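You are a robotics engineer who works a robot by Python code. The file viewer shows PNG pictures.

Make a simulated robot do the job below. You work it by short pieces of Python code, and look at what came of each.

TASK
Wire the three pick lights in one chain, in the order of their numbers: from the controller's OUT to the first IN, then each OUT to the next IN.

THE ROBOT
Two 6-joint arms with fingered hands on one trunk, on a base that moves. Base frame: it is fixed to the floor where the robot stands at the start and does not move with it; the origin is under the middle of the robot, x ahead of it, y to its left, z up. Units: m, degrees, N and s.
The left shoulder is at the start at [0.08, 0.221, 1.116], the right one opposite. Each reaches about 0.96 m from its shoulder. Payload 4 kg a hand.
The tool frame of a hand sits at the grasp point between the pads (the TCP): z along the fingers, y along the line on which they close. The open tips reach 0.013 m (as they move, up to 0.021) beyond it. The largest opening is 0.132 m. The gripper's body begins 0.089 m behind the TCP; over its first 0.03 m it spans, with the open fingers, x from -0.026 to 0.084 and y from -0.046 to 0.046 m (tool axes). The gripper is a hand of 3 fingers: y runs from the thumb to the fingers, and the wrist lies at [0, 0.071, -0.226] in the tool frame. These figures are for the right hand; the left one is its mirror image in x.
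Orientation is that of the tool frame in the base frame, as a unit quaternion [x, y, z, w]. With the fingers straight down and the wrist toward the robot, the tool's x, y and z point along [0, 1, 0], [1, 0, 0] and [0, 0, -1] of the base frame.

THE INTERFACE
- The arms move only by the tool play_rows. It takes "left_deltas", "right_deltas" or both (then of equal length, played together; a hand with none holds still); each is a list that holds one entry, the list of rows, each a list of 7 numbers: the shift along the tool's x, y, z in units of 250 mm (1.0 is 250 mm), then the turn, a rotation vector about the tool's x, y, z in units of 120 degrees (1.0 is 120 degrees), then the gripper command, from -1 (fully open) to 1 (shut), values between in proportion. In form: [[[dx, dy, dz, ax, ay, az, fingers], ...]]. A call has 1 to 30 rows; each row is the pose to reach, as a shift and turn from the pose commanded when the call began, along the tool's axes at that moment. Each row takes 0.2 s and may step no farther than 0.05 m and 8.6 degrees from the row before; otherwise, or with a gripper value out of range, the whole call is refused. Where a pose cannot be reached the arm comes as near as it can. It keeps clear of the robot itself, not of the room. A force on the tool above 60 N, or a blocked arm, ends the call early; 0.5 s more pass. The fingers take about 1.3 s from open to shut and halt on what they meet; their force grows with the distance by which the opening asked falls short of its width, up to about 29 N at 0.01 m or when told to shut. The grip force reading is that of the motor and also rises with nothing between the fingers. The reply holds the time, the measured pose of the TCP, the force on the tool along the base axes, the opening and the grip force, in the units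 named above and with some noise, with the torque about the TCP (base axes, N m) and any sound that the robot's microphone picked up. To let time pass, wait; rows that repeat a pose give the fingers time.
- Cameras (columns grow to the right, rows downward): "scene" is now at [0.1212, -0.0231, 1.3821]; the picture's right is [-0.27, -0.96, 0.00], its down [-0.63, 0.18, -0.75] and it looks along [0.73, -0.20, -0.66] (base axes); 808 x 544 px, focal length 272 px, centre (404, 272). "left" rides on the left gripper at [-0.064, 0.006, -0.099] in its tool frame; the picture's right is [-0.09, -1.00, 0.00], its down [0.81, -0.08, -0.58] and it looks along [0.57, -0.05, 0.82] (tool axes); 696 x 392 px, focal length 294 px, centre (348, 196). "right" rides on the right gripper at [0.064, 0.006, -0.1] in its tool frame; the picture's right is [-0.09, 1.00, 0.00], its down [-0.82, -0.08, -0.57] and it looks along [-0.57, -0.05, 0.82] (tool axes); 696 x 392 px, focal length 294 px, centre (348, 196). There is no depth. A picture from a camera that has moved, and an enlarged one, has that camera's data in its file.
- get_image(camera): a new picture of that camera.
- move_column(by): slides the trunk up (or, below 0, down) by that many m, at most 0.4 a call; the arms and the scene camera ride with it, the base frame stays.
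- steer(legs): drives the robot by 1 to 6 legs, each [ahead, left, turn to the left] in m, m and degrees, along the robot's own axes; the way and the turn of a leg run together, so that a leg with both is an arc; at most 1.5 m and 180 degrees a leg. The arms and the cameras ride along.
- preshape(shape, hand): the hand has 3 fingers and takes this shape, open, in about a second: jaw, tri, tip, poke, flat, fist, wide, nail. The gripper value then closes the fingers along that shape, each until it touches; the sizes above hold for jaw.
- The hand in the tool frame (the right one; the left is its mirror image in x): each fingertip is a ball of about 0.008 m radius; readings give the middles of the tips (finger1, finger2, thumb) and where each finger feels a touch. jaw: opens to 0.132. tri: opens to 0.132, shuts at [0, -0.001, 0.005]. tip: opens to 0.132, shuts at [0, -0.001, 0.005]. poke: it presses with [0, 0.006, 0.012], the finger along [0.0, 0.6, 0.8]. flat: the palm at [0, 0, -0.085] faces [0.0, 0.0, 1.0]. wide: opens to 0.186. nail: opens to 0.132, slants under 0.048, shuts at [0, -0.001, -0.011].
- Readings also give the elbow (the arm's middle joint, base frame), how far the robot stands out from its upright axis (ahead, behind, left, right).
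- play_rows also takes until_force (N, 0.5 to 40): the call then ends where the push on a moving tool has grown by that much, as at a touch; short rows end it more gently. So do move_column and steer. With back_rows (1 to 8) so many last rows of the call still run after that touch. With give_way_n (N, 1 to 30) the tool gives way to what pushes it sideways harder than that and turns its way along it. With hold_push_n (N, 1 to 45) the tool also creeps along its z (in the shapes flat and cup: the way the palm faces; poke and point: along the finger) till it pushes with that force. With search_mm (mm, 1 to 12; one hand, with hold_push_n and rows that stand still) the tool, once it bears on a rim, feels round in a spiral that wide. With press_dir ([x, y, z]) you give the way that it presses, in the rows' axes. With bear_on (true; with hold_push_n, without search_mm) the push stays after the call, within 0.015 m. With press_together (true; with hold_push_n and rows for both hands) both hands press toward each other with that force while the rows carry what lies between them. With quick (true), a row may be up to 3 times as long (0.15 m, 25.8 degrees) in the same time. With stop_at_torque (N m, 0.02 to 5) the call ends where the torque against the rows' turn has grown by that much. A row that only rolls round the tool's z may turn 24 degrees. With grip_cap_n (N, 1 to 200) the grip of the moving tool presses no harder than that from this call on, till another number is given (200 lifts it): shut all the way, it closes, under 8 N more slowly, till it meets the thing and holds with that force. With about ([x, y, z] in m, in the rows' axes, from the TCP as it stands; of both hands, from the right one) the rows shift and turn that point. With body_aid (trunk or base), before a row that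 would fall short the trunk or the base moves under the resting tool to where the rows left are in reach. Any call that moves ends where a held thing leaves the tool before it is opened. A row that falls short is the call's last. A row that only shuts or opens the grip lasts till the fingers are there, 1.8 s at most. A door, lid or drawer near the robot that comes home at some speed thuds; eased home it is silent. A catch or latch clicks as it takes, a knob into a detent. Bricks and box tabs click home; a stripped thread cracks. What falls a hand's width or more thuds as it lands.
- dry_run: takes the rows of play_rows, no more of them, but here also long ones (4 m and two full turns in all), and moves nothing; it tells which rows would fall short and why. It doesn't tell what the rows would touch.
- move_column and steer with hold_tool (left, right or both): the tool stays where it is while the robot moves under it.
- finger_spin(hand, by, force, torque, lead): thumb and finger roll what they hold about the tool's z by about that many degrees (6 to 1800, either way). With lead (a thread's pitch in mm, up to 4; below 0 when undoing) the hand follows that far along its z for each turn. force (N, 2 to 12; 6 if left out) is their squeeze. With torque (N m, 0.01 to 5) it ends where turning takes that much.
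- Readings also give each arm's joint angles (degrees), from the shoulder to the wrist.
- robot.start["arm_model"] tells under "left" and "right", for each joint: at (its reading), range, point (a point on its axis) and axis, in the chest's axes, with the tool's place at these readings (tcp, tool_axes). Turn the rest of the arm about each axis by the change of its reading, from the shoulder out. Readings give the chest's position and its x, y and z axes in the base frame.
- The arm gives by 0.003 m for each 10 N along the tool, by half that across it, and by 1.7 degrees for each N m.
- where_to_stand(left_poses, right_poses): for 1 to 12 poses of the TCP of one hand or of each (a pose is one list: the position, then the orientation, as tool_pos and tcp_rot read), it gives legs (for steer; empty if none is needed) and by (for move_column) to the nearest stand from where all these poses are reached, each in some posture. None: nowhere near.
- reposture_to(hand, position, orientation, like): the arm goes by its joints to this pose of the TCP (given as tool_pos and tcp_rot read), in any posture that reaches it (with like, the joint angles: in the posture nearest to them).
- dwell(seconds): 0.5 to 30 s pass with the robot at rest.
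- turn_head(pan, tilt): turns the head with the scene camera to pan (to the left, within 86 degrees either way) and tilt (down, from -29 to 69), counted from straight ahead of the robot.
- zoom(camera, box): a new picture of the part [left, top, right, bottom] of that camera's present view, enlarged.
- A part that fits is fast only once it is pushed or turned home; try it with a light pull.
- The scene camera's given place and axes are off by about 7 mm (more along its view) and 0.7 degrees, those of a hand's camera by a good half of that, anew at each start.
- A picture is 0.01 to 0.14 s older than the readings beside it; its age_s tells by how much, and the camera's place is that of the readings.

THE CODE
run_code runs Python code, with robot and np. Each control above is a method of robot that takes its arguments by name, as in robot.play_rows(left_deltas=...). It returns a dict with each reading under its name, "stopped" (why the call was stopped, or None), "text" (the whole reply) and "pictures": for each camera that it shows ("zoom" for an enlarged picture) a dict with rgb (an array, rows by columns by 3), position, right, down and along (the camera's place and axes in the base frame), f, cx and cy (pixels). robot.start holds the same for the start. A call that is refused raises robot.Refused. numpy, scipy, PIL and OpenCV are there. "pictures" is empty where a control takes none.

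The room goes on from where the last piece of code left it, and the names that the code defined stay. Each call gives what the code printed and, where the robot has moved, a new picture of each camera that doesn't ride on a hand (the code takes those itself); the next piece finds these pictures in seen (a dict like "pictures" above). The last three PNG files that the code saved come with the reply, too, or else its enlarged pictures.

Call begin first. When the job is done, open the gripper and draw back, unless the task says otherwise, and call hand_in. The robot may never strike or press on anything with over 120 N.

Request:
begin()

```text
The code runs in /workdir/runs/start0.
clock: 0.0
left_tool_pos: [0.5318, 0.6866, 0.7244]
left_tcp_rot: [0.686, 0.684, 0.247, -0.004]
left_wrist_force: [0.1, 0.3, 1.3]
left_ft_torque: [0.03, -0.01, 0.01]
left_gripper_width: 0.132
left_finger_force: 0.1
left_shape: jaw
left_fingertips: [[-0.0117, 0.0738, 0.0048], [0.0121, 0.0739, 0.0054], [0.0007, -0.0744, 0.0038]]
left_joint angles: [41.0, 37.2, 0.0, 77.6, -30.4, -115.3, -47.0]
left_elbow: [0.2748, 0.3875, 0.8412]
right_tool_pos: [0.2389, -0.2408, 1.2393]
right_tcp_rot: [0.707, 0.707, -0.001, 0.0]
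right_wrist_force: [-0.2, -0.1, 1.0]
right_ft_torque: [0.0, 0.03, -0.01]
right_gripper_width: 0.1321
right_finger_force: 0.1
right_shape: jaw
right_fingertips: [[0.0122, 0.0737, 0.005], [-0.0119, 0.0738, 0.0056], [0.0008, -0.0747, 0.0044]]
right_joint angles: [5.5, 90.3, 0.0, 121.5, 3.7, 108.3, -3.0]
right_elbow: [0.4531, -0.2569, 1.1545]
trunk travel left (down, up): [-0.368, 0.472]
robot x, y, heading: [0.0007, 0.0042, 0.1]
stands out: [0.616, 0.29, 0.706, 0.309]
chest position: [0.0027, 0.0011, 1.1159]
chest axes: [[1.0, 0.0, -0.0029], [0.0, 1.0, -0.0009], [0.0029, 0.0009, 1.0]]
head pan, tilt: [-15.6, 40.9]
at 0 s; pictures: scene
```

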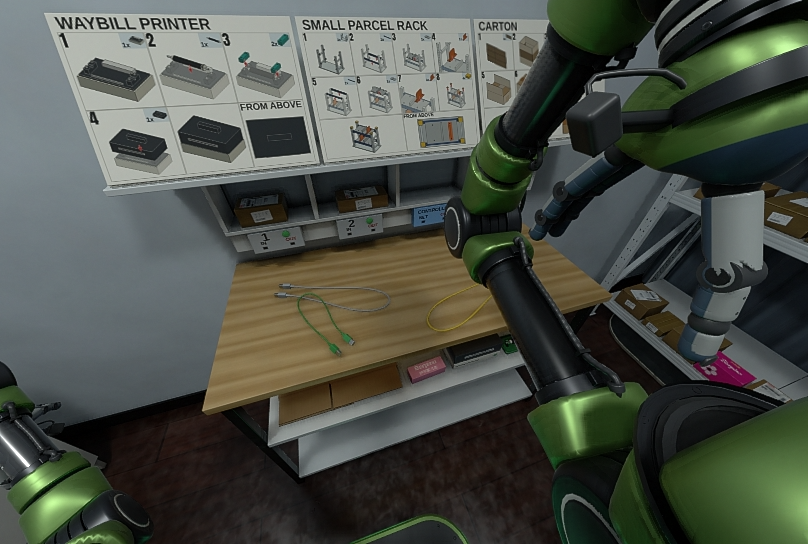

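```python
import numpy as np
from PIL import Image
print(robot.start.keys())
print(robot.start['arm_model'])
r=robot.zoom(camera='scene',box=[220,180,480,290])
Image.fromarray(r['pictures']['zoom']['rgb']).save('z1.png')
r=robot.zoom(camera='scene',box=[250,250,520,380])
Image.fromarray(r['pictures']['zoom']['rgb']).save('z2.png')
r=robot.get_image(camera='right')
Image.fromarray(r['pictures']['right']['rgb']).save('z3.png')
print(r['text'])
print({k:v for k,v in r['pictures']['right'].items() if k!='rgb'})
```

```text
dict_keys(['stopped', 'text', 'clock', 'left_tool_pos', 'left_tcp_rot', 'left_wrist_force', 'left_ft_torque', 'left_gripper_width', 'left_finger_force', 'left_shape', 'left_fingertips', 'left_joint angles', 'left_elbow', 'right_tool_pos', 'right_tcp_rot', 'right_wrist_force', 'right_ft_torque', 'right_gripper_width', 'right_finger_force', 'right_shape', 'right_fingertips', 'right_joint angles', 'right_elbow', 'trunk travel left (down, up)', 'robot x, y, heading', 'stands out', 'chest position', 'chest axes', 'head pan, tilt', 'pictures', 'arm_model'])
{'left': {'at': [40.99, 37.23, 0.0, 77.57, -30.35, -115.31, -46.97], 'range': [[-107.0, 107.0], [-66.0, 124.0], [0.0, 0.0], [2.0, 147.0], [-164.0, 164.0], [-115.0, 115.0], [-172.0, 172.0]], 'point': [[0.0765, 0.2197, 0.1042], [0.0768, 0.2198, 0.0006], [0.1284, 0.2645, -0.0888], [0.2716, 0.3887, -0.2743], [0.3586, 0.4643, -0.2626], [0.5177, 0.6027, -0.1644], [0.4937, 0.6241, -0.2266]], 'axis': [[-0.0029, -0.0009, 1.0], [0.656, -0.7548, 0.0012], [0.0, 0.0, 0.0], [0.656, -0.7548, 0.0012], [-0.684, -0.5951, -0.4219], [0.7273, -0.5119, -0.4571], [0.3431, -0.3057, 0.8882]], 'slides': [False, False, False, False, False, False, False], 'tcp': [0.5279, 0.6852, -0.3858], 'tool_axes': [[-0.0618, 0.9362, 0.3461], [0.9385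, -0.0635, 0.3394], [0.3397, 0.3458, -0.8747]]}, 'right': {'at': [5.45, 90.34, 0.0, 121.53, 3.68, 108.34, -3.03], 'range': [[-107.0, 107.0], [-66.0, 124.0], [0.0, 0.0], [2.0, 147.0], [-164.0, 164.0], [-115.0, 115.0], [-172.0, 172.0]], 'point': [[0.0765, -0.222, 0.1038], [0.0768, -0.2219, 0.0001], [0.1888, -0.2326, 0.0011], [0.4497, -0.2575, 0.0413], [0.424, -0.2552, 0.1542], [0.3012, -0.2437, 0.3514], [0.2565, -0.2437, 0.2976]], 'axis': [[0.0029, 0.0009, -1.0], [-0.095, -0.9955, -0.0012], [0.0, 0.0, 0.0], [-0.095, -0.9955, -0.0012], [-0.5279, 0.0494, 0.8478], [-0.0407, -0.9986, 0.0328], [-0.6391, 0.0008, -0.7691]], 'slides': [False, False, False, False, False, False, False], 'tcp': [0.2316, -0.2435, 0.1255], 'tool_axes': [[0.0001, 1.0, 0.0009], [1.0, -0.0001, 0.0048], [0.0048, 0.0009, -1.0]]}}
taken
{'position': array([ 0.2451, -0.1757,  1.34  ]), 'right': array([ 0.9957, -0.0931, -0.001 ]), 'down': array([-0.0756, -0.8145,  0.5752]), 'along': array([-0.0543, -0.5726, -0.818 ]), 'f': 293.8, 'cx': 348.0, 'cy': 196.0, 'age_s': 0.032}
at 0 s; pictures: z1.png, z2.png, z3.png
```

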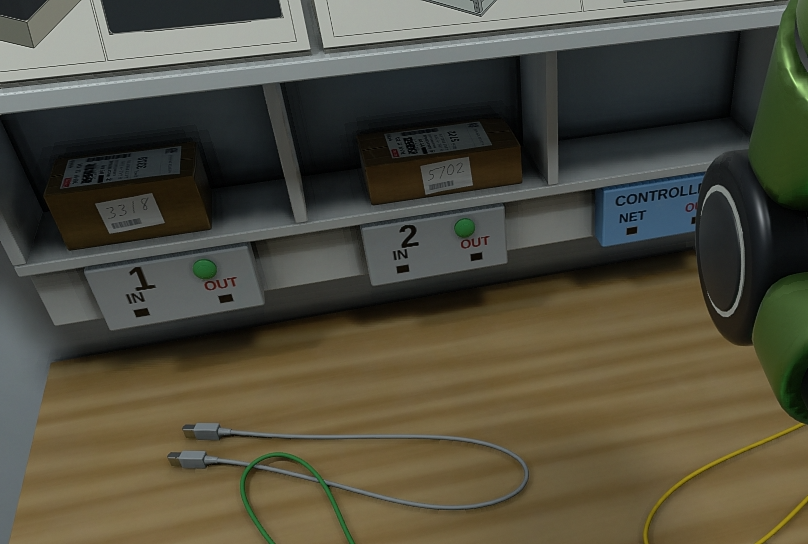

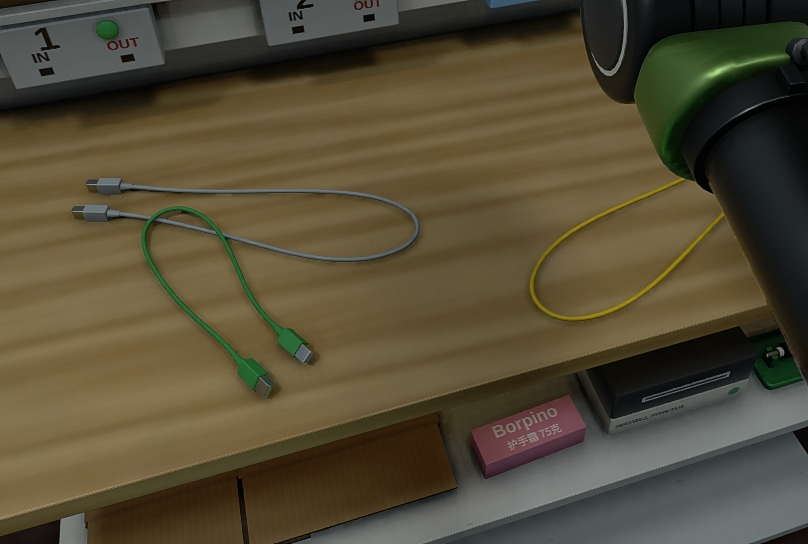

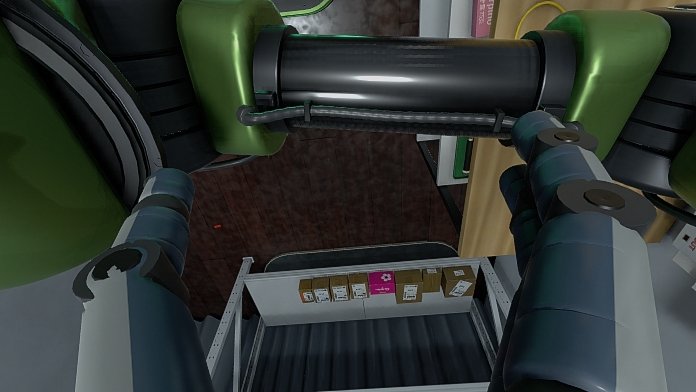

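```python
import time, cv2
from scipy.spatial.transform import Rotation as Rot
np.set_printoptions(precision=4, suppress=True)
def ray(p,u,v):
    d=np.array(p['along'])+np.array(p['right'])*(u-p['cx'])/p['f']+np.array(p['down'])*(v-p['cy'])/p['f']
    return np.array(p['position']),d/np.linalg.norm(d)
def onz(p,u,v,z):
    o,d=ray(p,u,v); return o+d*(z-o[2])/d[2]
def onx(p,u,v,x):
    o,d=ray(p,u,v); return o+d*(x-o[0])/d[0]
def proj(p,X):
    q=np.array(X)-np.array(p['position']); z=q@np.array(p['along'])
    return np.array([p['cx']+p['f']*(q@np.array(p['right']))/z,p['cy']+p['f']*(q@np.array(p['down']))/z])
def tri(rays):
    A=np.zeros((3,3));b=np.zeros(3)
    for o,d in rays:
        M=np.eye(3)-np.outer(d,d);A+=M;b+=M@o
    X=np.linalg.solve(A,b)
    return X,[float(np.linalg.norm(np.cross(X-o,d))) for o,d in rays]
S0=robot.start['pictures']['scene']
print({k:v for k,v in S0.items() if k!='rgb'})
print('floor leg',onz(S0,300,478,0))
for z in (0.7,0.75,0.8,0.85,0.9):
    print(z,onz(S0,204,411,z),onz(S0,611,296,z),onz(S0,237,264,z))
print(onz(S0,80,428,0),onz(S0,200,397,0))
```

```text
{'position': array([ 0.1212, -0.0231,  1.3821]), 'right': array([-0.2688, -0.9632,  0.0017]), 'down': array([-0.6326,  0.1752, -0.7544]), 'along': array([ 0.7263, -0.2038, -0.6564]), 'f': 271.6, 'cx': 404.0, 'cy': 272.0, 'age_s': 0.025}
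floor leg [0.5141 0.3119 0.    ]
0.7 [0.5136 0.3658 0.7   ] [ 0.5611 -0.8948  0.7   ] [1.0986 0.3885 0.7   ]
0.75 [0.4849 0.3373 0.75  ] [ 0.5289 -0.8309  0.75  ] [1.0269 0.3583 0.75  ]
0.8 [0.4561 0.3088 0.8   ] [ 0.4966 -0.767   0.8   ] [0.9553 0.3281 0.8   ]
0.85 [0.4273 0.2803 0.85  ] [ 0.4644 -0.7031  0.85  ] [0.8836 0.298  0.85  ]
0.9 [0.3986 0.2518 0.9   ] [ 0.4322 -0.6392  0.9   ] [0.812  0.2678 0.9   ]
[0.9866 1.3009 0.    ] [0.9974 0.8025 0.    ]
at 0 s; pictures: none, as the robot has not moved
```

```python
from scipy.optimize import least_squares
AM=robot.start['arm_model']
st=robot.start
def fk_chest(h,q):
    m=AM[h]; R=np.eye(3); t=np.zeros(3); pts=[]
    for i in range(7):
        p=np.array(m['point'][i]); a=np.array(m['axis'][i])
        pts.append(R@p+t)
        if np.linalg.norm(a)<0.5: continue
        a=a/np.linalg.norm(a)
        Ri=Rot.from_rotvec(a*np.radians(q[i]-m['at'][i])).as_matrix()
        t=R@(p-Ri@p)+t; R=R@Ri
    return R@np.array(m['tcp'])+t, R@np.array(m['tool_axes']).T, pts
def fk(h,q,s=None):
    s=s or st
    C=np.array(s['chest axes']).T; c=np.array(s['chest position'])
    p,R,pts=fk_chest(h,q)
    return C@p+c, C@R, [C@x+c for x in pts]
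IDX=[0,1,3,4,5,6]
def ik(h,P,R,s=None,n=12,q0=None,seed=0):
    rg=np.array(AM[h]['range'])[IDX]; rng=np.random.default_rng(seed); out=[]
    def f(x):
        q=np.zeros(7);q[IDX]=x
        p,Rr,_=fk(h,q,s)
        return np.r_[(p-P)*5,Rot.from_matrix(Rr@R.T).as_rotvec()]
    for k in range(n):
        x0=rng.uniform(rg[:,0],rg[:,1]) if (q0 is None or k>0) else np.clip(np.array(q0)[IDX],rg[:,0]+.1,rg[:,1]-.1)
        r=least_squares(f,x0,bounds=(rg[:,0],rg[:,1]),max_nfev=60)
        if np.linalg.norm(r.fun)<2e-3:
            q=np.zeros(7);q[IDX]=r.x
            if not any(np.abs(q-o).max()<3 for o in out): out.append(q)
    return out
def mk(z,y):
    z=np.array(z,float);z/=np.linalg.norm(z);y=np.array(y,float);y-=z*(y@z);y/=np.linalg.norm(y)
    return np.c_[np.cross(y,z),y,z]
for h in ('left','right'):
    p,R,pts=fk(h,st[h+'_joint angles']); print(p,st[h+'_tool_pos'],Rot.from_matrix(R).as_quat()); print(np.array(pts))
    print(np.array(fk_chest(h,[0]*7)[2]),fk_chest(h,[0]*7)[:2])
t=time.time()
for y in ([1,0,0],[-1,0,0],[0,1,0],[0,-1,0]):
    print(y,[np.round(q) for q in ik('right',np.array([0.5,-0.5,0.95]),mk([0,0,-1],y),n=8)])
print(time.time()-t)
```

```text
[0.5292 0.6861 0.7279] [0.5318, 0.6866, 0.7244] [ 0.6853  0.6843  0.249  -0.0034]
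[[0.0795 0.2209 1.2197]
 [0.0795 0.2209 1.1161]
 [0.1308 0.2655 1.0265]
 [0.2734 0.3895 0.8403]
 [0.3604 0.4651 0.8517]
 [0.5197 0.6036 0.9493]
 [0.4955 0.625  0.8872]]
[[ 0.0765  0.2197  0.1042]
 [ 0.0768  0.2198  0.0006]
 [ 0.0771  0.2199 -0.1119]
 [ 0.1158  0.2202 -0.3743]
 [ 0.0781  0.2202 -0.4838]
 [ 0.0788  0.2205 -0.7164]
 [ 0.079   0.2205 -0.7864]] (array([ 0.1702,  0.2206, -0.9345]), array([[-0.    ,  0.7642,  0.645 ],
       [ 1.    , -0.0005,  0.0007],
       [ 0.0009,  0.645 , -0.7642]]))
[ 0.2346 -0.2425  1.241 ] [0.2389, -0.2408, 1.2393] [ 0.7075  0.7067 -0.0001  0.0001]
[[ 0.0795 -0.2208  1.2197]
 [ 0.0795 -0.2208  1.116 ]
 [ 0.1915 -0.2316  1.1166]
 [ 0.4525 -0.2567  1.1559]
 [ 0.4273 -0.2543  1.2689]
 [ 0.3053 -0.2425  1.4666]
 [ 0.2603 -0.2425  1.413 ]]
[[ 0.0765 -0.222   0.1038]
 [ 0.0768 -0.2219  0.0001]
 [ 0.0771 -0.2218 -0.1124]
 [ 0.1158 -0.2215 -0.3747]
 [ 0.0781 -0.2214 -0.4842]
 [ 0.0788 -0.2212 -0.7168]
 [ 0.079  -0.2212 -0.7868]] (array([ 0.1702, -0.221 , -0.9348]), array([[ 0.    ,  0.7643,  0.6449],
       [ 1.    , -0.0006,  0.0007],
       [ 0.0009,  0.6449, -0.7643]]))
[1, 0, 0] []
[-1, 0, 0] []
[0, 1, 0] []
[0, -1, 0] []
2.4620375633239746
at 0 s; pictures: none, as the robot has not moved
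```

```python
def ik(h,P,R,s=None,n=12,q0=None,seed=0,verbose=False):
    rg=np.radians(np.array(AM[h]['range'])[IDX]); rng=np.random.default_rng(seed); out=[]
    def f(x):
        q=np.zeros(7);q[IDX]=np.degrees(x)
        p,Rr,_=fk(h,q,s)
        return np.r_[(p-P)*5,Rot.from_matrix(Rr@R.T).as_rotvec()]
    for k in range(n):
        x0=rng.uniform(rg[:,0],rg[:,1]) if (q0 is None or k>0) else np.clip(np.radians(np.array(q0)[IDX]),rg[:,0]+.01,rg[:,1]-.01)
        r=least_squares(f,x0,bounds=(rg[:,0],rg[:,1]),max_nfev=60)
        if verbose: print(np.round(np.degrees(r.x)),np.linalg.norm(r.fun),r.nfev)
        if np.linalg.norm(r.fun)<2e-3:
            q=np.zeros(7);q[IDX]=np.degrees(r.x)
            if not any(np.abs(q-o).max()<3 for o in out): out.append(q)
    return out
print(ik('right',np.array([0.5,-0.5,0.95]),mk([0,0,-1],[-1,0,0]),n=10,verbose=True))
print(ik('right',np.array(st['right_tool_pos']),mk([0,0,-1],[1,0,0]),n=10,verbose=True))
```

```text
[ 54.  50.   2. -60. 105. 172.] 2.314006856073456 28
[ 22.  39. 119. 164. 115. -27.] 0.5124094565279629 11
[  40.   40.  117. -150.  115.  -16.] 0.13382423277378724 13
[  40.   40.  117. -150.  115.  -16.] 0.13382423278041827 13
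[ 22.  39. 119. 164. 115. -27.] 0.5124094565281184 13
[ 22.  39. 119. 164. 115. -27.] 0.5124094565591343 13
[ 22.  39. 119. 164. 115. -27.] 0.5124094565302205 14
[  40.   40.  117.   30. -115.  164.] 0.13384984732018468 13
[ 22.  39. 119. 164. 115. -27.] 0.5124094565388173 14
[  44.   42.  118.   40. -115. -172.] 0.4446974428433181 20
[]
[  48.  124.    2. -164.  115.   76.] 2.8152701830918763 44
[-107.  124.  137.   25.  115. -172.] 1.5319712960141165 22
[107. -66. 147. -94.  75.  54.] 2.746256580774268 60
[  48.  124.    2. -164.  115.   76.] 2.8152701829191566 42
[  5.  90. 121.   3. 109.  -3.] 4.691223722792859e-08 8
[-107.  124.  137.   25.  115. -172.] 1.5319712960422374 31
[  5.  90. 121.   3. 109.  -3.] 1.181832581269698e-09 10
[   7.   89.  122.  164. -110.  172.] 0.4636447813637668 15
[-107.  124.  137.   25.  115. -172.] 1.5319712960356737 14
[   7.   89.  122.  164. -110.  172.] 0.46364478140544885 22
[array([  4.9711,  89.7715,   0.    , 121.3388,   3.3812, 108.9743,
        -2.7185])]
at 0 s; pictures: none, as the robot has not moved
```

```python
for q in ([60,40,0,100,0,60,0],[70,30,0,110,0,100,0],[75,40,0,100,0,100,0],[75,20,0,110,0,100,0],[80,10,0,110,0,60,0]):
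    p,R,pts=fk('right',q); print(q,p,R[:,2],R[:,1],'elbow',pts[3],'wrist',pts[5])
r=robot.turn_head(pan=-70,tilt=35)
Image.fromarray(r['pictures']['scene']['rgb']).save('a.png') if r['pictures'] else print('none')
r=robot.turn_head(pan=60,tilt=35)
Image.fromarray(r['pictures']['scene']['rgb']).save('b.png') if r['pictures'] else print('none')
print(r['text'])
```

```text
[60, 40, 0, 100, 0, 60, 0] [ 0.259  -0.5317  1.2647] [-0.433   0.7499  0.5001] [-0.2501  0.4331 -0.866 ] elbow [ 0.2146 -0.4547  0.8531] wrist [ 0.339  -0.6703  1.0907]
[70, 30, 0, 110, 0, 100, 0] [ 0.1599 -0.4415  1.0782] [-0.3368  0.9254 -0.1735] [ 0.0593 -0.1631 -0.9849] elbow [ 0.1549 -0.4278  0.8102] wrist [ 0.24   -0.6618  1.0478]
[75, 40, 0, 100, 0, 100, 0] [ 0.1532 -0.4957  1.1211] [-0.2549  0.9513 -0.1735] [ 0.0448 -0.1676 -0.9849] elbow [ 0.1494 -0.4817  0.8531] wrist [ 0.2139 -0.7221  1.0907]
[75, 20, 0, 110, 0, 100, 0] [ 0.1377 -0.4379  1.038 ] [-0.2588  0.9659  0.0002] [-0.0001  0.0001 -1.    ] elbow [ 0.122  -0.3791  0.7766] wrist [ 0.1961 -0.6558  0.9673]
[80, 10, 0, 110, 0, 60, 0] [ 0.1363 -0.5427  1.1096] [-0.1116  0.6329  0.7662] [-0.1331  0.7545 -0.6427] elbow [ 0.0973 -0.3217  0.7533] wrist [ 0.1521 -0.6321  0.8914]
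none
none
clock: 4.1
left_tool_pos: [0.5319, 0.6865, 0.7246]
left_tcp_rot: [0.686, 0.684, 0.247, -0.004]
left_wrist_force: [0.7, -0.1, -0.1]
left_ft_torque: [0.03, -0.03, -0.05]
left_gripper_width: 0.132
left_finger_force: 0.1
left_shape: jaw
left_fingertips: [[-0.0117, 0.0738, 0.0048], [0.0121, 0.0739, 0.0054], [0.0007, -0.0744, 0.0038]]
left_joint angles: [41.0, 37.3, 0.0, 77.5, -30.4, -115.4, -47.0]
left_elbow: [0.2732, 0.3905, 0.844]
right_tool_pos: [0.2389, -0.2405, 1.2391]
right_tcp_rot: [0.707, 0.707, -0.001, 0.0]
right_wrist_force: [-0.1, 0.2, 0.2]
right_ft_torque: [0.02, 0.02, 0.01]
right_gripper_width: 0.1321
right_finger_force: 0.1
right_shape: jaw
right_fingertips: [[0.0122, 0.0737, 0.005], [-0.0119, 0.0738, 0.0056], [0.0008, -0.0747, 0.0044]]
right_joint angles: [5.4, 90.3, 0.0, 121.6, 3.7, 108.3, -2.9]
right_elbow: [0.4548, -0.2543, 1.1552]
trunk travel left (down, up): [-0.368, 0.472]
robot x, y, heading: [0.0007, 0.0042, 0.1]
stands out: [0.616, 0.29, 0.705, 0.308]
chest position: [0.0027, 0.0011, 1.1159]
chest axes: [[1.0, 0.0, -0.0029], [0.0, 1.0, -0.001], [0.0029, 0.001, 1.0]]
head pan, tilt: [59.9, 35.0]
at 4 s; pictures: scene
```

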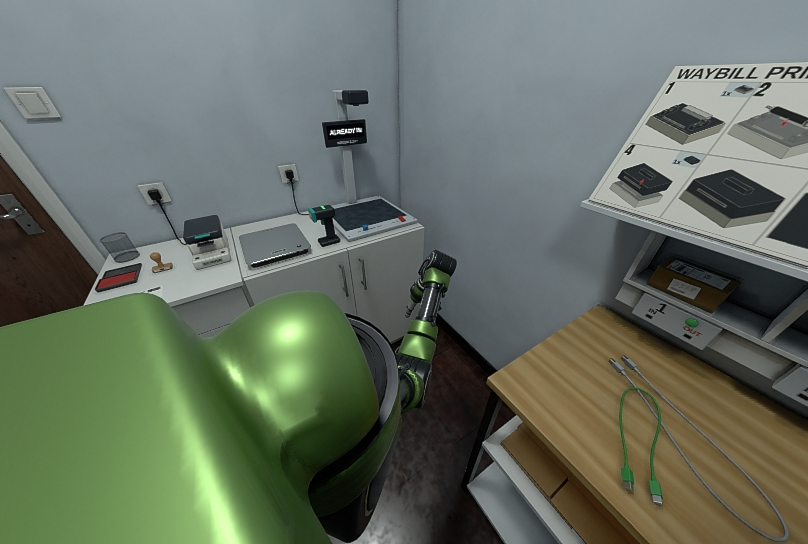

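```python
def save(name,p,scale=1):
    im=Image.fromarray(p['rgb'])
    if scale!=1: im=im.resize((int(im.width*scale),int(im.height*scale)),Image.LANCZOS)
    im.save(name)
def shot(cam,name=None,scale=1):
    global st
    r=robot.get_image(camera=cam); p=r['pictures'][cam]
    if name: save(name,p,scale)
    return p
def zm(cam,box,name=None):
    r=robot.zoom(camera=cam,box=[int(b) for b in box]); p=r['pictures']['zoom']
    if name: save(name,p)
    return p
def upd(r):
    global st
    if 'left_tool_pos' in r: st=r
    return r
def brief(r,h):
    print(h,'t',r.get('clock'),'stop',r['stopped'],'pos',r[h+'_tool_pos'],'F',r[h+'_wrist_force'],'w',r[h+'_gripper_width'],'gf',r[h+'_finger_force'],'q',r[h+'_joint angles'])
def quat(R): return Rot.from_matrix(R).as_quat().tolist()
upd(r)
q=[62,22,0,118,0,95,0]
p,R,pts=fk('right',q); print(p,pts[5],pts[3])
r=upd(robot.reposture_to(hand='right',position=p.tolist(),orientation=quat(R),like=q)); brief(r,'right')
r=upd(robot.turn_head(pan=-18,tilt=35))
```

```text
[ 0.1705 -0.3918  1.0709] [ 0.2789 -0.5957  1.0201] [ 0.162  -0.3759  0.7826]
Traceback (most recent call last):
  File "code6", line 25, in <module>
    r=upd(robot.reposture_to(hand='right',position=p.tolist(),orientation=quat(R),like=q)); brief(r,'right')
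          ~~~~~~~~~~~~~~~~~~^^^^^^^^^^^^^^^^^^^^^^^^^^^^^^^^^^^^^^^^^^^^^^^^^^^^^^^^^^^^^
Refused: it found no way there; nothing moved
at 4 s; pictures: scene
```

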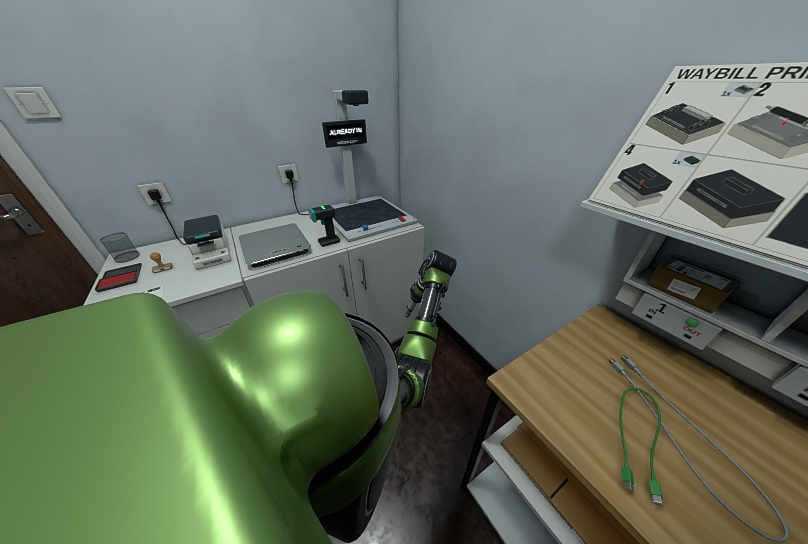

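```python
r=upd(robot.move_column(by=0.25)); brief(r,'right'); brief(r,'left')
for q in ([50,40,0,70,0,95,0],[50,50,0,60,0,100,0],[45,60,0,70,0,100,0]):
    p,R,pts=fk('right',q); print(q,p,R[:,2],pts[5],pts[3])
q=[50,50,0,60,0,100,0]
p,R,pts=fk('right',q)
try:
    r=upd(robot.reposture_to(hand='right',position=p.tolist(),orientation=quat(R),like=q)); brief(r,'right')
except Exception as e: print(e)
r=upd(robot.turn_head(pan=-18,tilt=42))
```

```text
right t 7.6 stop None pos [0.239, -0.2423, 1.4896] F [0.4, -0.3, 0.2] w 0.1321 gf 0.0 q [5.4, 90.3, 0.0, 121.6, 3.7, 108.3, -3.0]
left t 7.6 stop None pos [0.5317, 0.6858, 0.9754] F [0.1, 0.2, -0.5] w 0.132 gf 0.0 q [41.0, 37.2, 0.0, 77.6, -30.4, -115.5, -47.1]
[50, 40, 0, 70, 0, 95, 0] [ 0.3575 -0.5491  1.3424] [-0.5827  0.6942  0.4227] [ 0.4697 -0.6828  1.183 ] [ 0.2548 -0.4266  1.1018]
[50, 50, 0, 60, 0, 100, 0] [ 0.3756 -0.5708  1.3775] [-0.6041  0.7198  0.3421] [ 0.4964 -0.7146  1.2339] [ 0.2815 -0.4585  1.1527]
[45, 60, 0, 70, 0, 100, 0] [ 0.3671 -0.5059  1.4714] [-0.7071  0.7071  0.    ] [ 0.5267 -0.6653  1.4007] [ 0.3242 -0.4628  1.21  ]
it found no way there; nothing moved
at 10 s; pictures: scene
```

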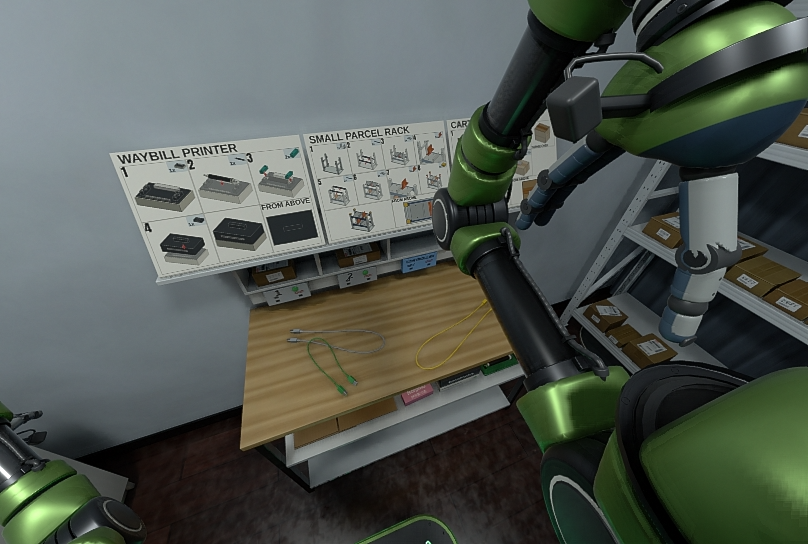

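```python
S1=seen['scene']
pairs={'benchFL':((204,411),(241,447)),'benchBL':((237,264),(251,306)),'posterBL':((104,191),(157,282)),'posterTL':((45,13),(110,153)),'poster1TR':((291,15),(299,135)),'poster1BR':((316,165),(326,244)),
'greenplug1':((335,351),(341,390)),'greenplug2':((348,340),(352,380)),'grey1':((285,285),(296,330)),'btn1':((286,233),(296,288)),'btn2':((369,221),(368,272)),'ctlBL':((415,227),(403,274))}
for k,(a,b) in pairs.items():
    print(k,tri([ray(S0,*a),ray(S1,*b)]))
print('shelf foot',onz(S1,560,330,0),onz(S0,600,290,0.1))
```

```text
benchFL (array([0.4857, 0.3362, 0.7502]), [0.0014131722234393723, 0.0014131722234395814])
benchBL (array([1.0615, 0.3681, 0.7272]), [0.004353905563180355, 0.004353905563180374])
posterBL (array([0.7865, 0.4192, 1.1444]), [0.0009915835612549352, 0.0009915835612547637])
posterTL (array([0.9447, 0.4173, 1.4118]), [0.000545272236410121, 0.0005452722364100027])
poster1TR (array([ 0.9472, -0.0037,  1.4148]), [0.0014483641333213034, 0.001448364133321348])
poster1BR (array([ 0.8165, -0.0032,  1.147 ]), [0.005778657863213116, 0.005778657863213128])
greenplug1 (array([0.5644, 0.044 , 0.7459]), [0.0004406727749806487, 0.000440672774980649])
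greenplug2 (array([0.5788, 0.0045, 0.7613]), [0.0007450278578621537, 0.0007450278578621554])
grey1 (array([0.8254, 0.171 , 0.7827]), [0.001897185661799419, 0.0018971856617993996])
btn1 (array([0.896 , 0.1323, 0.927 ]), [0.0017621847529210768, 0.0017621847529210102])
btn2 (array([ 0.9072, -0.1301,  0.9219]), [0.006349388053339459, 0.006349388053339524])
ctlBL (array([ 0.8964, -0.2779,  0.8804]), [0.0020142590895233466, 0.0020142590895232118])
shelf foot [ 0.8903 -1.4683  0.    ] [ 1.0128 -1.6363  0.1   ]
at 10 s; pictures: none, as the robot has not moved
```

```python
seq=[[35,85,0,110,4,100,0],[50,65,0,105,0,70,0],[60,45,0,100,0,35,0],[65,20,0,100,0,0,0],[65,0,0,100,0,-40,0],[65,-10,0,100,0,-80,0]]
for q in seq:
    p,R,pts=fk('right',q); print(q,p,R[:,2],'wrist',pts[5],'elb',pts[3])
p=shot('left','a.png')
r=upd(robot.turn_head(pan=-75,tilt=30))
```

```text
[35, 85, 0, 110, 4, 100, 0] [ 0.2097 -0.3263  1.535 ] [-0.3708  0.2048 -0.9059] wrist [ 0.3479 -0.4061  1.7094] elb [ 0.3903 -0.4358  1.3692]
[50, 65, 0, 105, 0, 70, 0] [ 0.2219 -0.3869  1.6007] [-0.633   0.7544 -0.1736] wrist [ 0.3726 -0.5664  1.5702] elb [ 0.3104 -0.4923  1.24  ]
[60, 45, 0, 100, 0, 35, 0] [ 0.2958 -0.5907  1.6024] [-0.3214  0.5566  0.7661] wrist [ 0.3413 -0.6694  1.3842] elb [ 0.2276 -0.4725  1.1258]
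[65, 20, 0, 100, 0, 0, 0] [ 0.3448 -0.784   1.3506] [ 0.1446 -0.31    0.9397] wrist [ 0.2841 -0.6539  1.1628] elb [ 0.1509 -0.3682  1.0248]
[65, 0, 0, 100, 0, -40, 0] [ 0.3418 -0.7778  0.9807] [ 0.4161 -0.8926  0.1736] wrist [ 0.2428 -0.5653  1.0111] elb [ 0.0977 -0.2541  0.9892]
[65, -10, 0, 100, 0, -80, 0] [ 0.2682 -0.62    0.7511] [ 0.3236 -0.6943 -0.6428] wrist [ 0.2144 -0.5045  0.9503] elb [ 0.0699 -0.1946  0.9883]
at 11 s; pictures: scene, a.png
```

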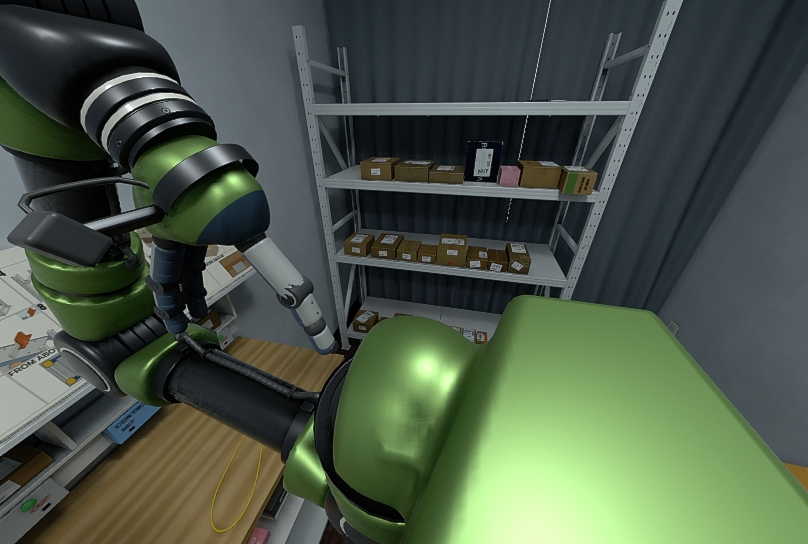

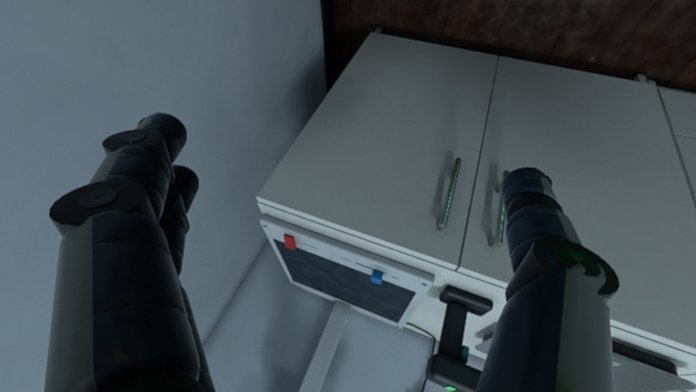

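```python
def goq(h,q):
    p,R,pts=fk(h,q)
    r=upd(robot.reposture_to(hand=h,position=p.tolist(),orientation=quat(R),like=list(map(float,q)))); brief(r,h); return r
seq=[[35,85,0,105,4,95,0],[50,65,0,100,0,65,0],[60,45,0,100,0,30,0],[65,20,0,100,0,-10,0],[65,5,0,100,0,-45,0]]
for q in seq:
    try: goq('right',q)
    except robot.Refused as e: print(q,e)
r=upd(robot.turn_head(pan=-18,tilt=42))
```

```text
right t 13.6 stop None pos [0.2117, -0.3285, 1.5681] F [-0.4, -0.5, -0.6] w 0.1321 gf 0.1 q [35.1, 85.0, 0.0, 105.4, 4.2, 94.5, -0.1]
[50, 65, 0, 100, 0, 65, 0] it found no way there; nothing moved
[60, 45, 0, 100, 0, 30, 0] it found no way there; nothing moved
[65, 20, 0, 100, 0, -10, 0] it found no way there; nothing moved
right t 18.6 stop None pos [0.3533, -0.8067, 1.016] F [0.8, 0.4, 0.8] w 0.1321 gf 0.0 q [65.4, 5.1, 0.0, 99.8, 0.7, -44.6, -0.6]
at 20 s; pictures: scene
```

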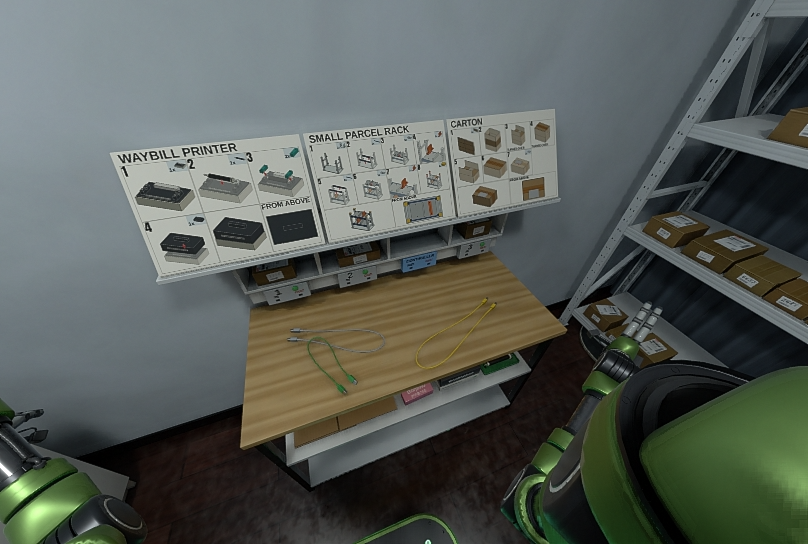

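```python
S2=seen['scene']
Za=zm('scene',[255,245,395,325],'a.png')
Zb=zm('scene',[380,220,520,300],'b.png')
Zc=zm('scene',[270,285,510,410],'c.png')
```

```text
at 20 s; pictures: a.png, b.png, c.png
```

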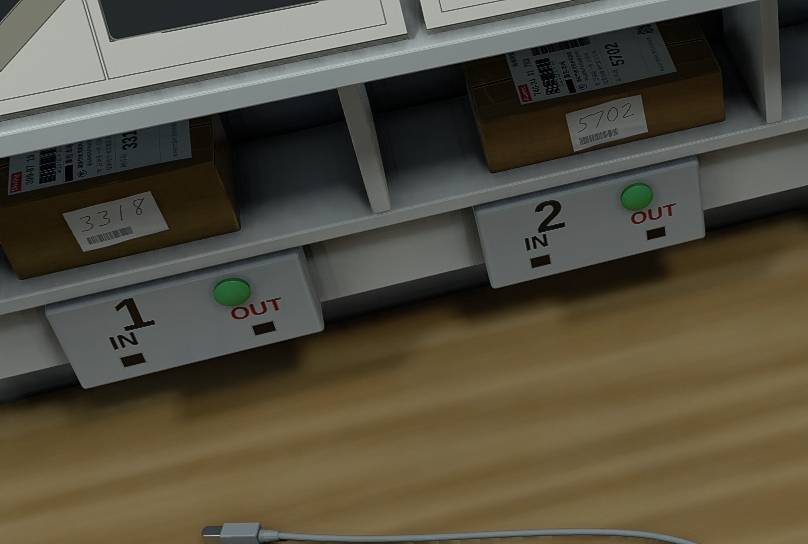

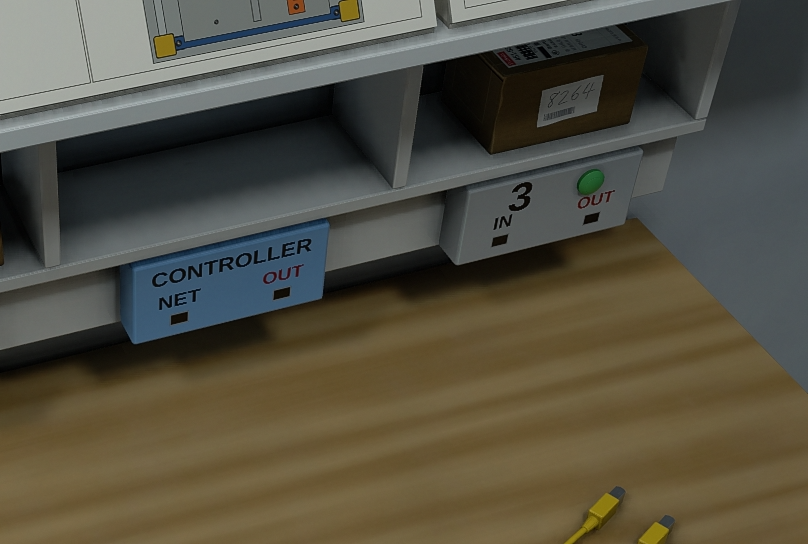

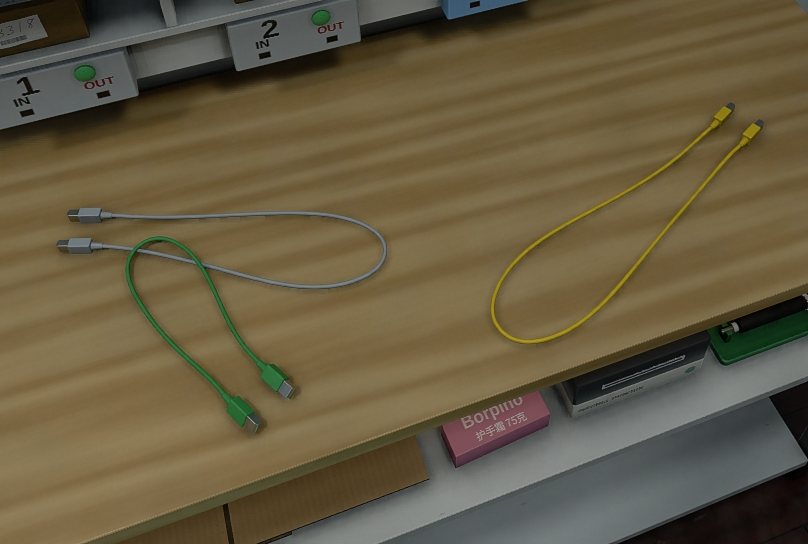

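```python
ports0={'1IN':onx(Za,133,360,0.90),'1OUT':onx(Za,264,328,0.90),'2IN':onx(Za,541,262,0.90),'2OUT':onx(Za,656,234,0.90),'NET':onx(Zb,179,318,0.90),'COUT':onx(Zb,281,293,0.90),'3IN':onx(Zb,500,240,0.90),'3OUT':onx(Zb,591,218,0.90)}
for k,v in ports0.items(): print(k,v)
cab={'grey':[(67,215),(102,215),(150,217),(230,215),(310,213),(355,220),(380,238),(385,255),(370,275),(330,287),(290,285),(230,272),(160,255),(92,246),(57,246)],
'green':[(260,430),(232,402),(190,360),(150,318),(130,280),(131,255),(148,240),(170,239),(192,254),(215,295),(240,342),(267,369),(294,396)],
'yellow':[(733,104),(715,123),(680,156),(630,188),(570,222),(525,252),(498,287),(493,315),(505,335),(530,342),(565,333),(605,302),(650,248),(700,188),(745,140),(762,121)]}
for k,v in cab.items():
    P=np.array([onz(Zc,u,w,0.756) for u,w in v]); print(k,np.linalg.norm(np.diff(P,axis=0),axis=1).sum(),P[0],P[1],P[-2],P[-1])
```

```text
1IN [0.9    0.2063 0.8797]
1OUT [0.9    0.125  0.8828]
2IN [ 0.9    -0.0557  0.888 ]
2OUT [ 0.9    -0.1348  0.8909]
NET [ 0.9    -0.3113  0.8981]
COUT [ 0.9    -0.3884  0.901 ]
3IN [ 0.9    -0.5618  0.907 ]
3OUT [ 0.9    -0.6372  0.9096]
grey 0.7819471560301235 [0.8495 0.1984 0.756 ] [0.8371 0.1602 0.756 ] [0.7974 0.1724 0.756 ] [0.8094 0.2095 0.756 ]
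green 0.5568614737376923 [0.5361 0.0272 0.756 ] [0.5715 0.0487 0.756 ] [0.5945 0.0108 0.756 ] [ 0.5589 -0.0096  0.756 ]
yellow 0.9371032801605114 [ 0.7657 -0.6194  0.756 ] [ 0.7442 -0.5808  0.756 ] [ 0.7081 -0.602   0.756 ] [ 0.7289 -0.6391  0.756 ]
at 20 s; pictures: none, as the robot has not moved
```

```python
def grip(h,g,n=1,**kw):
    return upd(robot.play_rows(**{h+'_deltas':[[[0,0,0,0,0,0,float(g)]]*n]},**kw))
ims=[]
for shp in ('tip','nail','tri','jaw'):
    r=upd(robot.preshape(shape=shp,hand='right'))
    print(shp,r['right_gripper_width'],r['right_fingertips'])
    for g in (0.4,0.7,1.0):
        r=grip('right',g,2); print('  ',g,r['right_gripper_width'],r['right_finger_force'],r['right_fingertips'])
        if g==0.7: ims.append(shot('right')['rgb'])
    r=grip('right',-1,2)
Image.fromarray(np.vstack([np.hstack(ims[:2]),np.hstack(ims[2:])])).save('a.png')
print(r['text'])
```

```text
tip 0.1321 [[0.0122, 0.0737, 0.005], [-0.0119, 0.0738, 0.0056], [0.0008, -0.0747, 0.0044]]
   0.4 0.0399 0.0 [[0.0117, 0.027, 0.0053], [-0.0122, 0.0273, 0.0056], [-0.0001, -0.0277, 0.0041]]
   0.7 0.0192 0.0 [[0.0116, 0.0164, 0.0048], [-0.0117, 0.0165, 0.0048], [-0.0007, -0.0179, 0.0038]]
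   1.0 0.0 29.1 [[0.0123, 0.0008, 0.0031], [-0.0125, 0.0008, 0.0029], [-0.0005, 0.0022, -0.0003]]
nail 0.1321 [[0.0123, 0.0745, 0.0047], [-0.0123, 0.0746, 0.0056], [0.0004, -0.0746, 0.0037]]
   0.4 0.0396 0.2 [[0.0116, 0.0279, -0.0107], [-0.0122, 0.0284, -0.0106], [0.0006, -0.0283, -0.0116]]
   0.7 0.0192 0.0 [[0.012, 0.0181, -0.009], [-0.0116, 0.0186, -0.011], [-0.0007, -0.0183, -0.0116]]
   1.0 0.0005 29.6 [[0.0123, 0.0025, -0.0131], [-0.0125, 0.0017, -0.0118], [0.0003, 0.0003, -0.017]]
tri 0.1317 [[0.0121, 0.0742, 0.0051], [-0.0123, 0.0739, 0.0044], [0.0, -0.0745, 0.0033]]
   0.4 0.0393 0.0 [[0.012, 0.0284, 0.0051], [-0.0117, 0.0279, 0.0062], [-0.0002, -0.0287, 0.004]]
   0.7 0.0194 0.0 [[0.0121, 0.0167, 0.0047], [-0.0127, 0.0185, 0.0046], [0.0003, -0.0179, 0.0044]]
   1.0 0.0 29.0 [[0.0127, 0.0001, 0.0028], [-0.0125, 0.0004, 0.0033], [-0.0001, -0.0002, -0.0002]]
jaw 0.1314 [[0.0124, 0.0749, 0.004], [-0.0124, 0.0741, 0.0053], [0.0001, -0.0748, 0.0039]]
   0.4 0.04 0.1 [[0.0122, 0.0282, 0.0051], [-0.0119, 0.028, 0.0051], [0.0001, -0.0295, 0.0038]]
   0.7 0.0202 0.0 [[0.0112, 0.0183, 0.0049], [-0.0121, 0.018, 0.0047], [-0.0004, -0.018, 0.0038]]
   1.0 0.0 29.6 [[0.012, 0.002, 0.003], [-0.0123, 0.0031, 0.0027], [-0.0001, 0.0021, -0.0001]]
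clock: 50.0
left_tool_pos: [0.5334, 0.6853, 0.9758]
left_tcp_rot: [0.686, 0.684, 0.247, -0.003]
left_wrist_force: [-0.2, -1.2, 1.1]
left_mean force: [0.2, -0.08, 0.13]
left_ft_torque: [0.04, -0.01, 0.0]
left_gripper_width: 0.132
left_finger_force: 0.0
left_shape: jaw
left_fingertips: [[-0.0117, 0.0738, 0.0048], [0.0121, 0.0739, 0.0054], [0.0007, -0.0744, 0.0038]]
left_joint angles: [40.9, 37.4, 0.0, 77.5, -30.4, -115.5, -47.1]
left_elbow: [0.2776, 0.3887, 1.0879]
right_tool_pos: [0.3533, -0.8067, 1.0161]
right_tcp_rot: [0.626, 0.139, 0.167, 0.749]
right_wrist_force: [-0.6, 0.4, -0.1]
right_mean force: [-0.15, 0.28, -0.05]
right_ft_torque: [0.02, 0.01, 0.03]
right_gripper_width: 0.1316
right_finger_force: 0.0
right_shape: jaw
right_fingertips: [[0.0119, 0.073, 0.0047], [-0.0117, 0.0748, 0.0058], [0.0002, -0.0749, 0.0045]]
right_joint angles: [65.4, 5.1, 0.0, 99.8, 0.7, -44.6, -0.6]
right_elbow: [0.1109, -0.2842, 0.9956]
right joints allow a turn about the tool's z of: [160.0, -160.0]
trunk travel left (down, up): [-0.618, 0.222]
robot x, y, heading: [0.0007, 0.0042, 0.1]
stands out: [0.616, 0.29, 0.705, 0.836]
chest position: [0.0029, 0.0013, 1.3638]
chest axes: [[1.0, 0.0, -0.002], [0.0, 1.0, -0.0002], [0.002, 0.0002, 1.0]]
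head pan, tilt: [-17.9, 42.1]
at 50 s; pictures: scene, a.png
```

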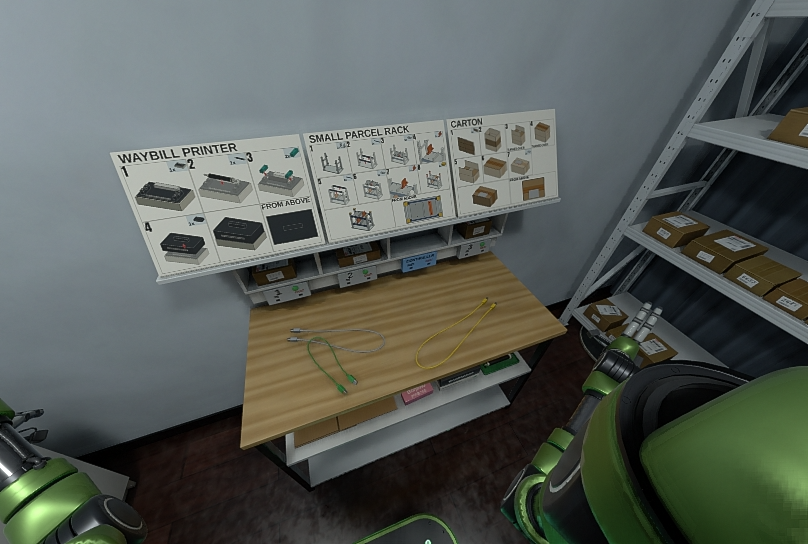

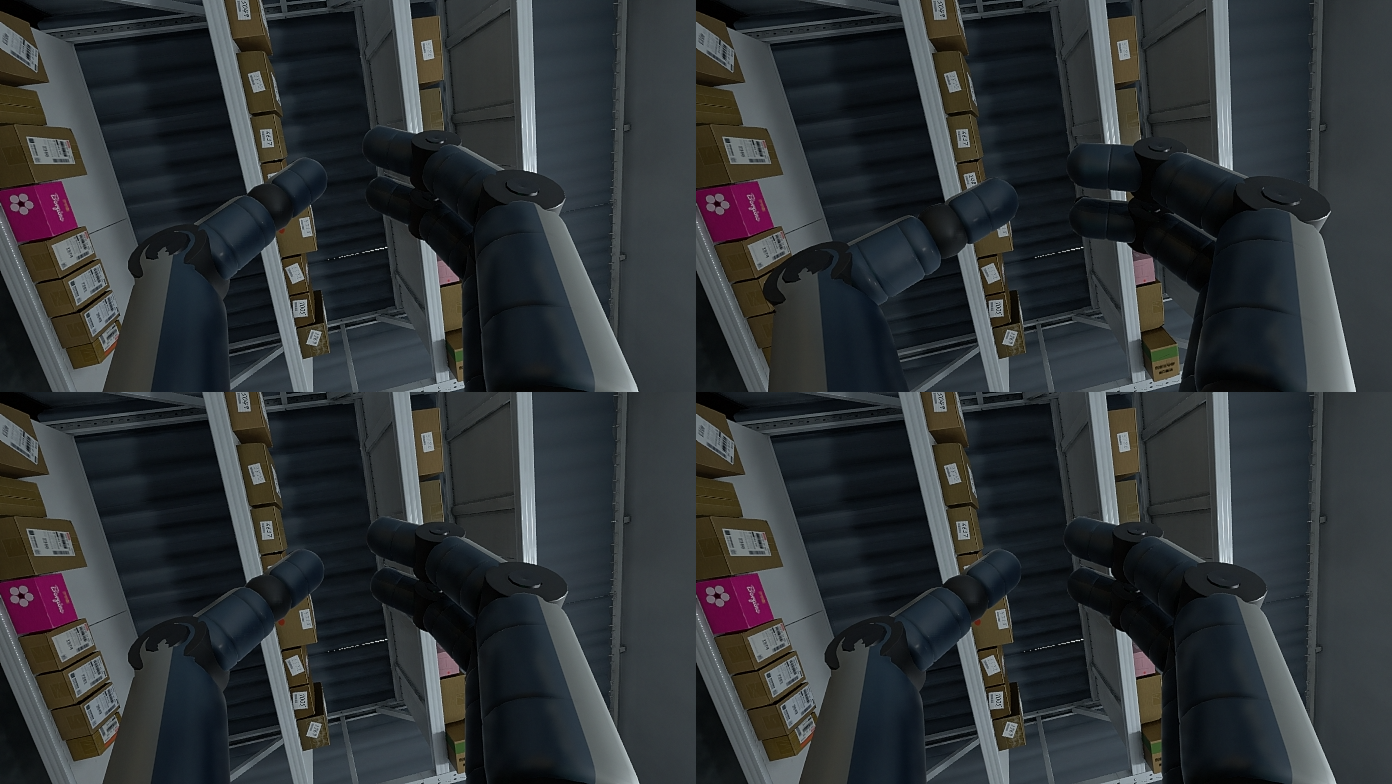

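```python
def zero_axes(h):
    m=AM[h]; R=np.eye(3); ax=[]
    for i in range(7):
        a=np.array(m['axis'][i]); ax.append(R@a)
        if np.linalg.norm(a)<0.5: continue
        R=R@Rot.from_rotvec(a/np.linalg.norm(a)*np.radians(-m['at'][i])).as_matrix()
    return np.array(ax)
for h in ('left','right'): print(np.round(zero_axes(h),2))
Z={h:dict(ax=np.round(zero_axes(h)),fk=fk_chest(h,[0]*7)) for h in ('left','right')}
def aik(h,P,R,chest=None,yaw=None):
    """all solutions with margin (deg) to the limits"""
    c=np.array(st['chest position']) if chest is None else np.array(chest)
    C=np.array(st['chest axes']).T if yaw is None else Rot.from_euler('z',yaw,degrees=True).as_matrix()
    P=C.T@(np.array(P)-c); R=C.T@R
    p0,R0,pts=Z[h]['fk']; ax=Z[h]['ax']; S,E,W0=pts[1],pts[3],pts[5]
    W=P+R@(R0.T@(W0-p0)); d=W-S
    u=E-S; v=W0-E; L1=np.hypot(u[0],u[2]); L2=np.hypot(v[0],v[2]); a1=np.arctan2(u[0],-u[2]); a2=np.arctan2(v[0],-v[2])
    D=np.linalg.norm(d); cc=(D*D-L1*L1-L2*L2)/(2*L1*L2)
    if abs(cc)>1: return []
    b=np.arccos(cc); q4=b-(a2-a1); out=[]; rg=np.array(AM[h]['range'])
    for sg in (1,-1):
        yw=np.arctan2(sg*d[1],sg*d[0]); q1=yw*ax[0][2]
        ph=np.arctan2(sg*np.hypot(d[0],d[1]),-d[2]); q2=ph-np.arctan2(L2*np.sin(b),L1+L2*np.cos(b))-a1
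        Ra=(Rot.from_rotvec(ax[0]*q1)*Rot.from_rotvec(ax[1]*q2)*Rot.from_rotvec(ax[3]*q4)).as_matrix()
        e=Rot.from_matrix(Ra.T@R@R0.T).as_euler('ZYZ')
        for (e0,e1,e2) in (e,(e[0]+np.pi,-e[1],e[2]+np.pi)):
            q=np.degrees([q1,q2,0,q4,e0*ax[4][2],e1*ax[5][1],e2*ax[6][2]]); q=(q+180)%360-180
            mg=min(min(q[i]-rg[i,0],rg[i,1]-q[i]) for i in IDX)
            out.append((round(mg,1),np.round(q,1)))
    out.sort(key=lambda t:-t[0]); return out
def pose(h): return np.array(st[h+'_tool_pos']),Rot.from_quat(st[h+'_tcp_rot']).as_matrix()
for h in ('left','right'): print(aik(h,*pose(h))[:2],st[h+'_joint angles'])
print(onz(S2,400,517,0.3),onz(S2,400,517,0.2))
print('posterBR',onz(S2,562,199,1.144),'posterBL',onz(S2,157,282,1.144))
print('bench FL',onz(S2,241,447,0.75),'FR',onz(S2,567,329,0.75),'BR',onz(S2,491,252,0.75),'BL',onz(S2,251,306,0.75))
```

```text
[[-0. -0.  1.]
 [ 0. -1. -0.]
 [ 0.  0.  0.]
 [ 0. -1. -0.]
 [-0. -0.  1.]
 [ 0. -1. -0.]
 [-0. -0.  1.]]
[[ 0.  0. -1.]
 [-0. -1. -0.]
 [ 0.  0.  0.]
 [-0. -1. -0.]
 [ 0.  0. -1.]
 [ 0. -1. -0.]
 [ 0.  0. -1.]]
[(np.float64(-0.3), array([  40.7,   37.6,    0. ,   76.7,  -30.3, -115.3,  -46.6])), (np.float64(-0.3), array([ 40.7,  37.6,   0. ,  76.7, 149.7, 115.3, 133.4]))] [40.9, 37.4, 0.0, 77.5, -30.4, -115.5, -47.1]
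[(np.float64(42.1), array([ 64.9,   5.1,   0. ,  99.7,   0.1, -44.7,   0.1])), (np.float64(-15.9), array([  64.9,    5.1,    0. ,   99.7, -179.9,   44.7, -179.9]))] [65.4, 5.1, 0.0, 99.8, 0.7, -44.6, -0.6]
[ 0.2504 -0.0559  0.3   ] [ 0.2603 -0.058   0.2   ]
posterBR [ 0.8348 -0.8882  1.144 ] posterBL [0.7849 0.4188 1.144 ]
bench FL [0.4841 0.3358 0.75  ] FR [ 0.5286 -0.8317  0.75  ] BR [ 1.0492 -0.8096  0.75  ] BL [1.0361 0.3551 0.75  ]
at 50 s; pictures: none, as the robot has not moved
```

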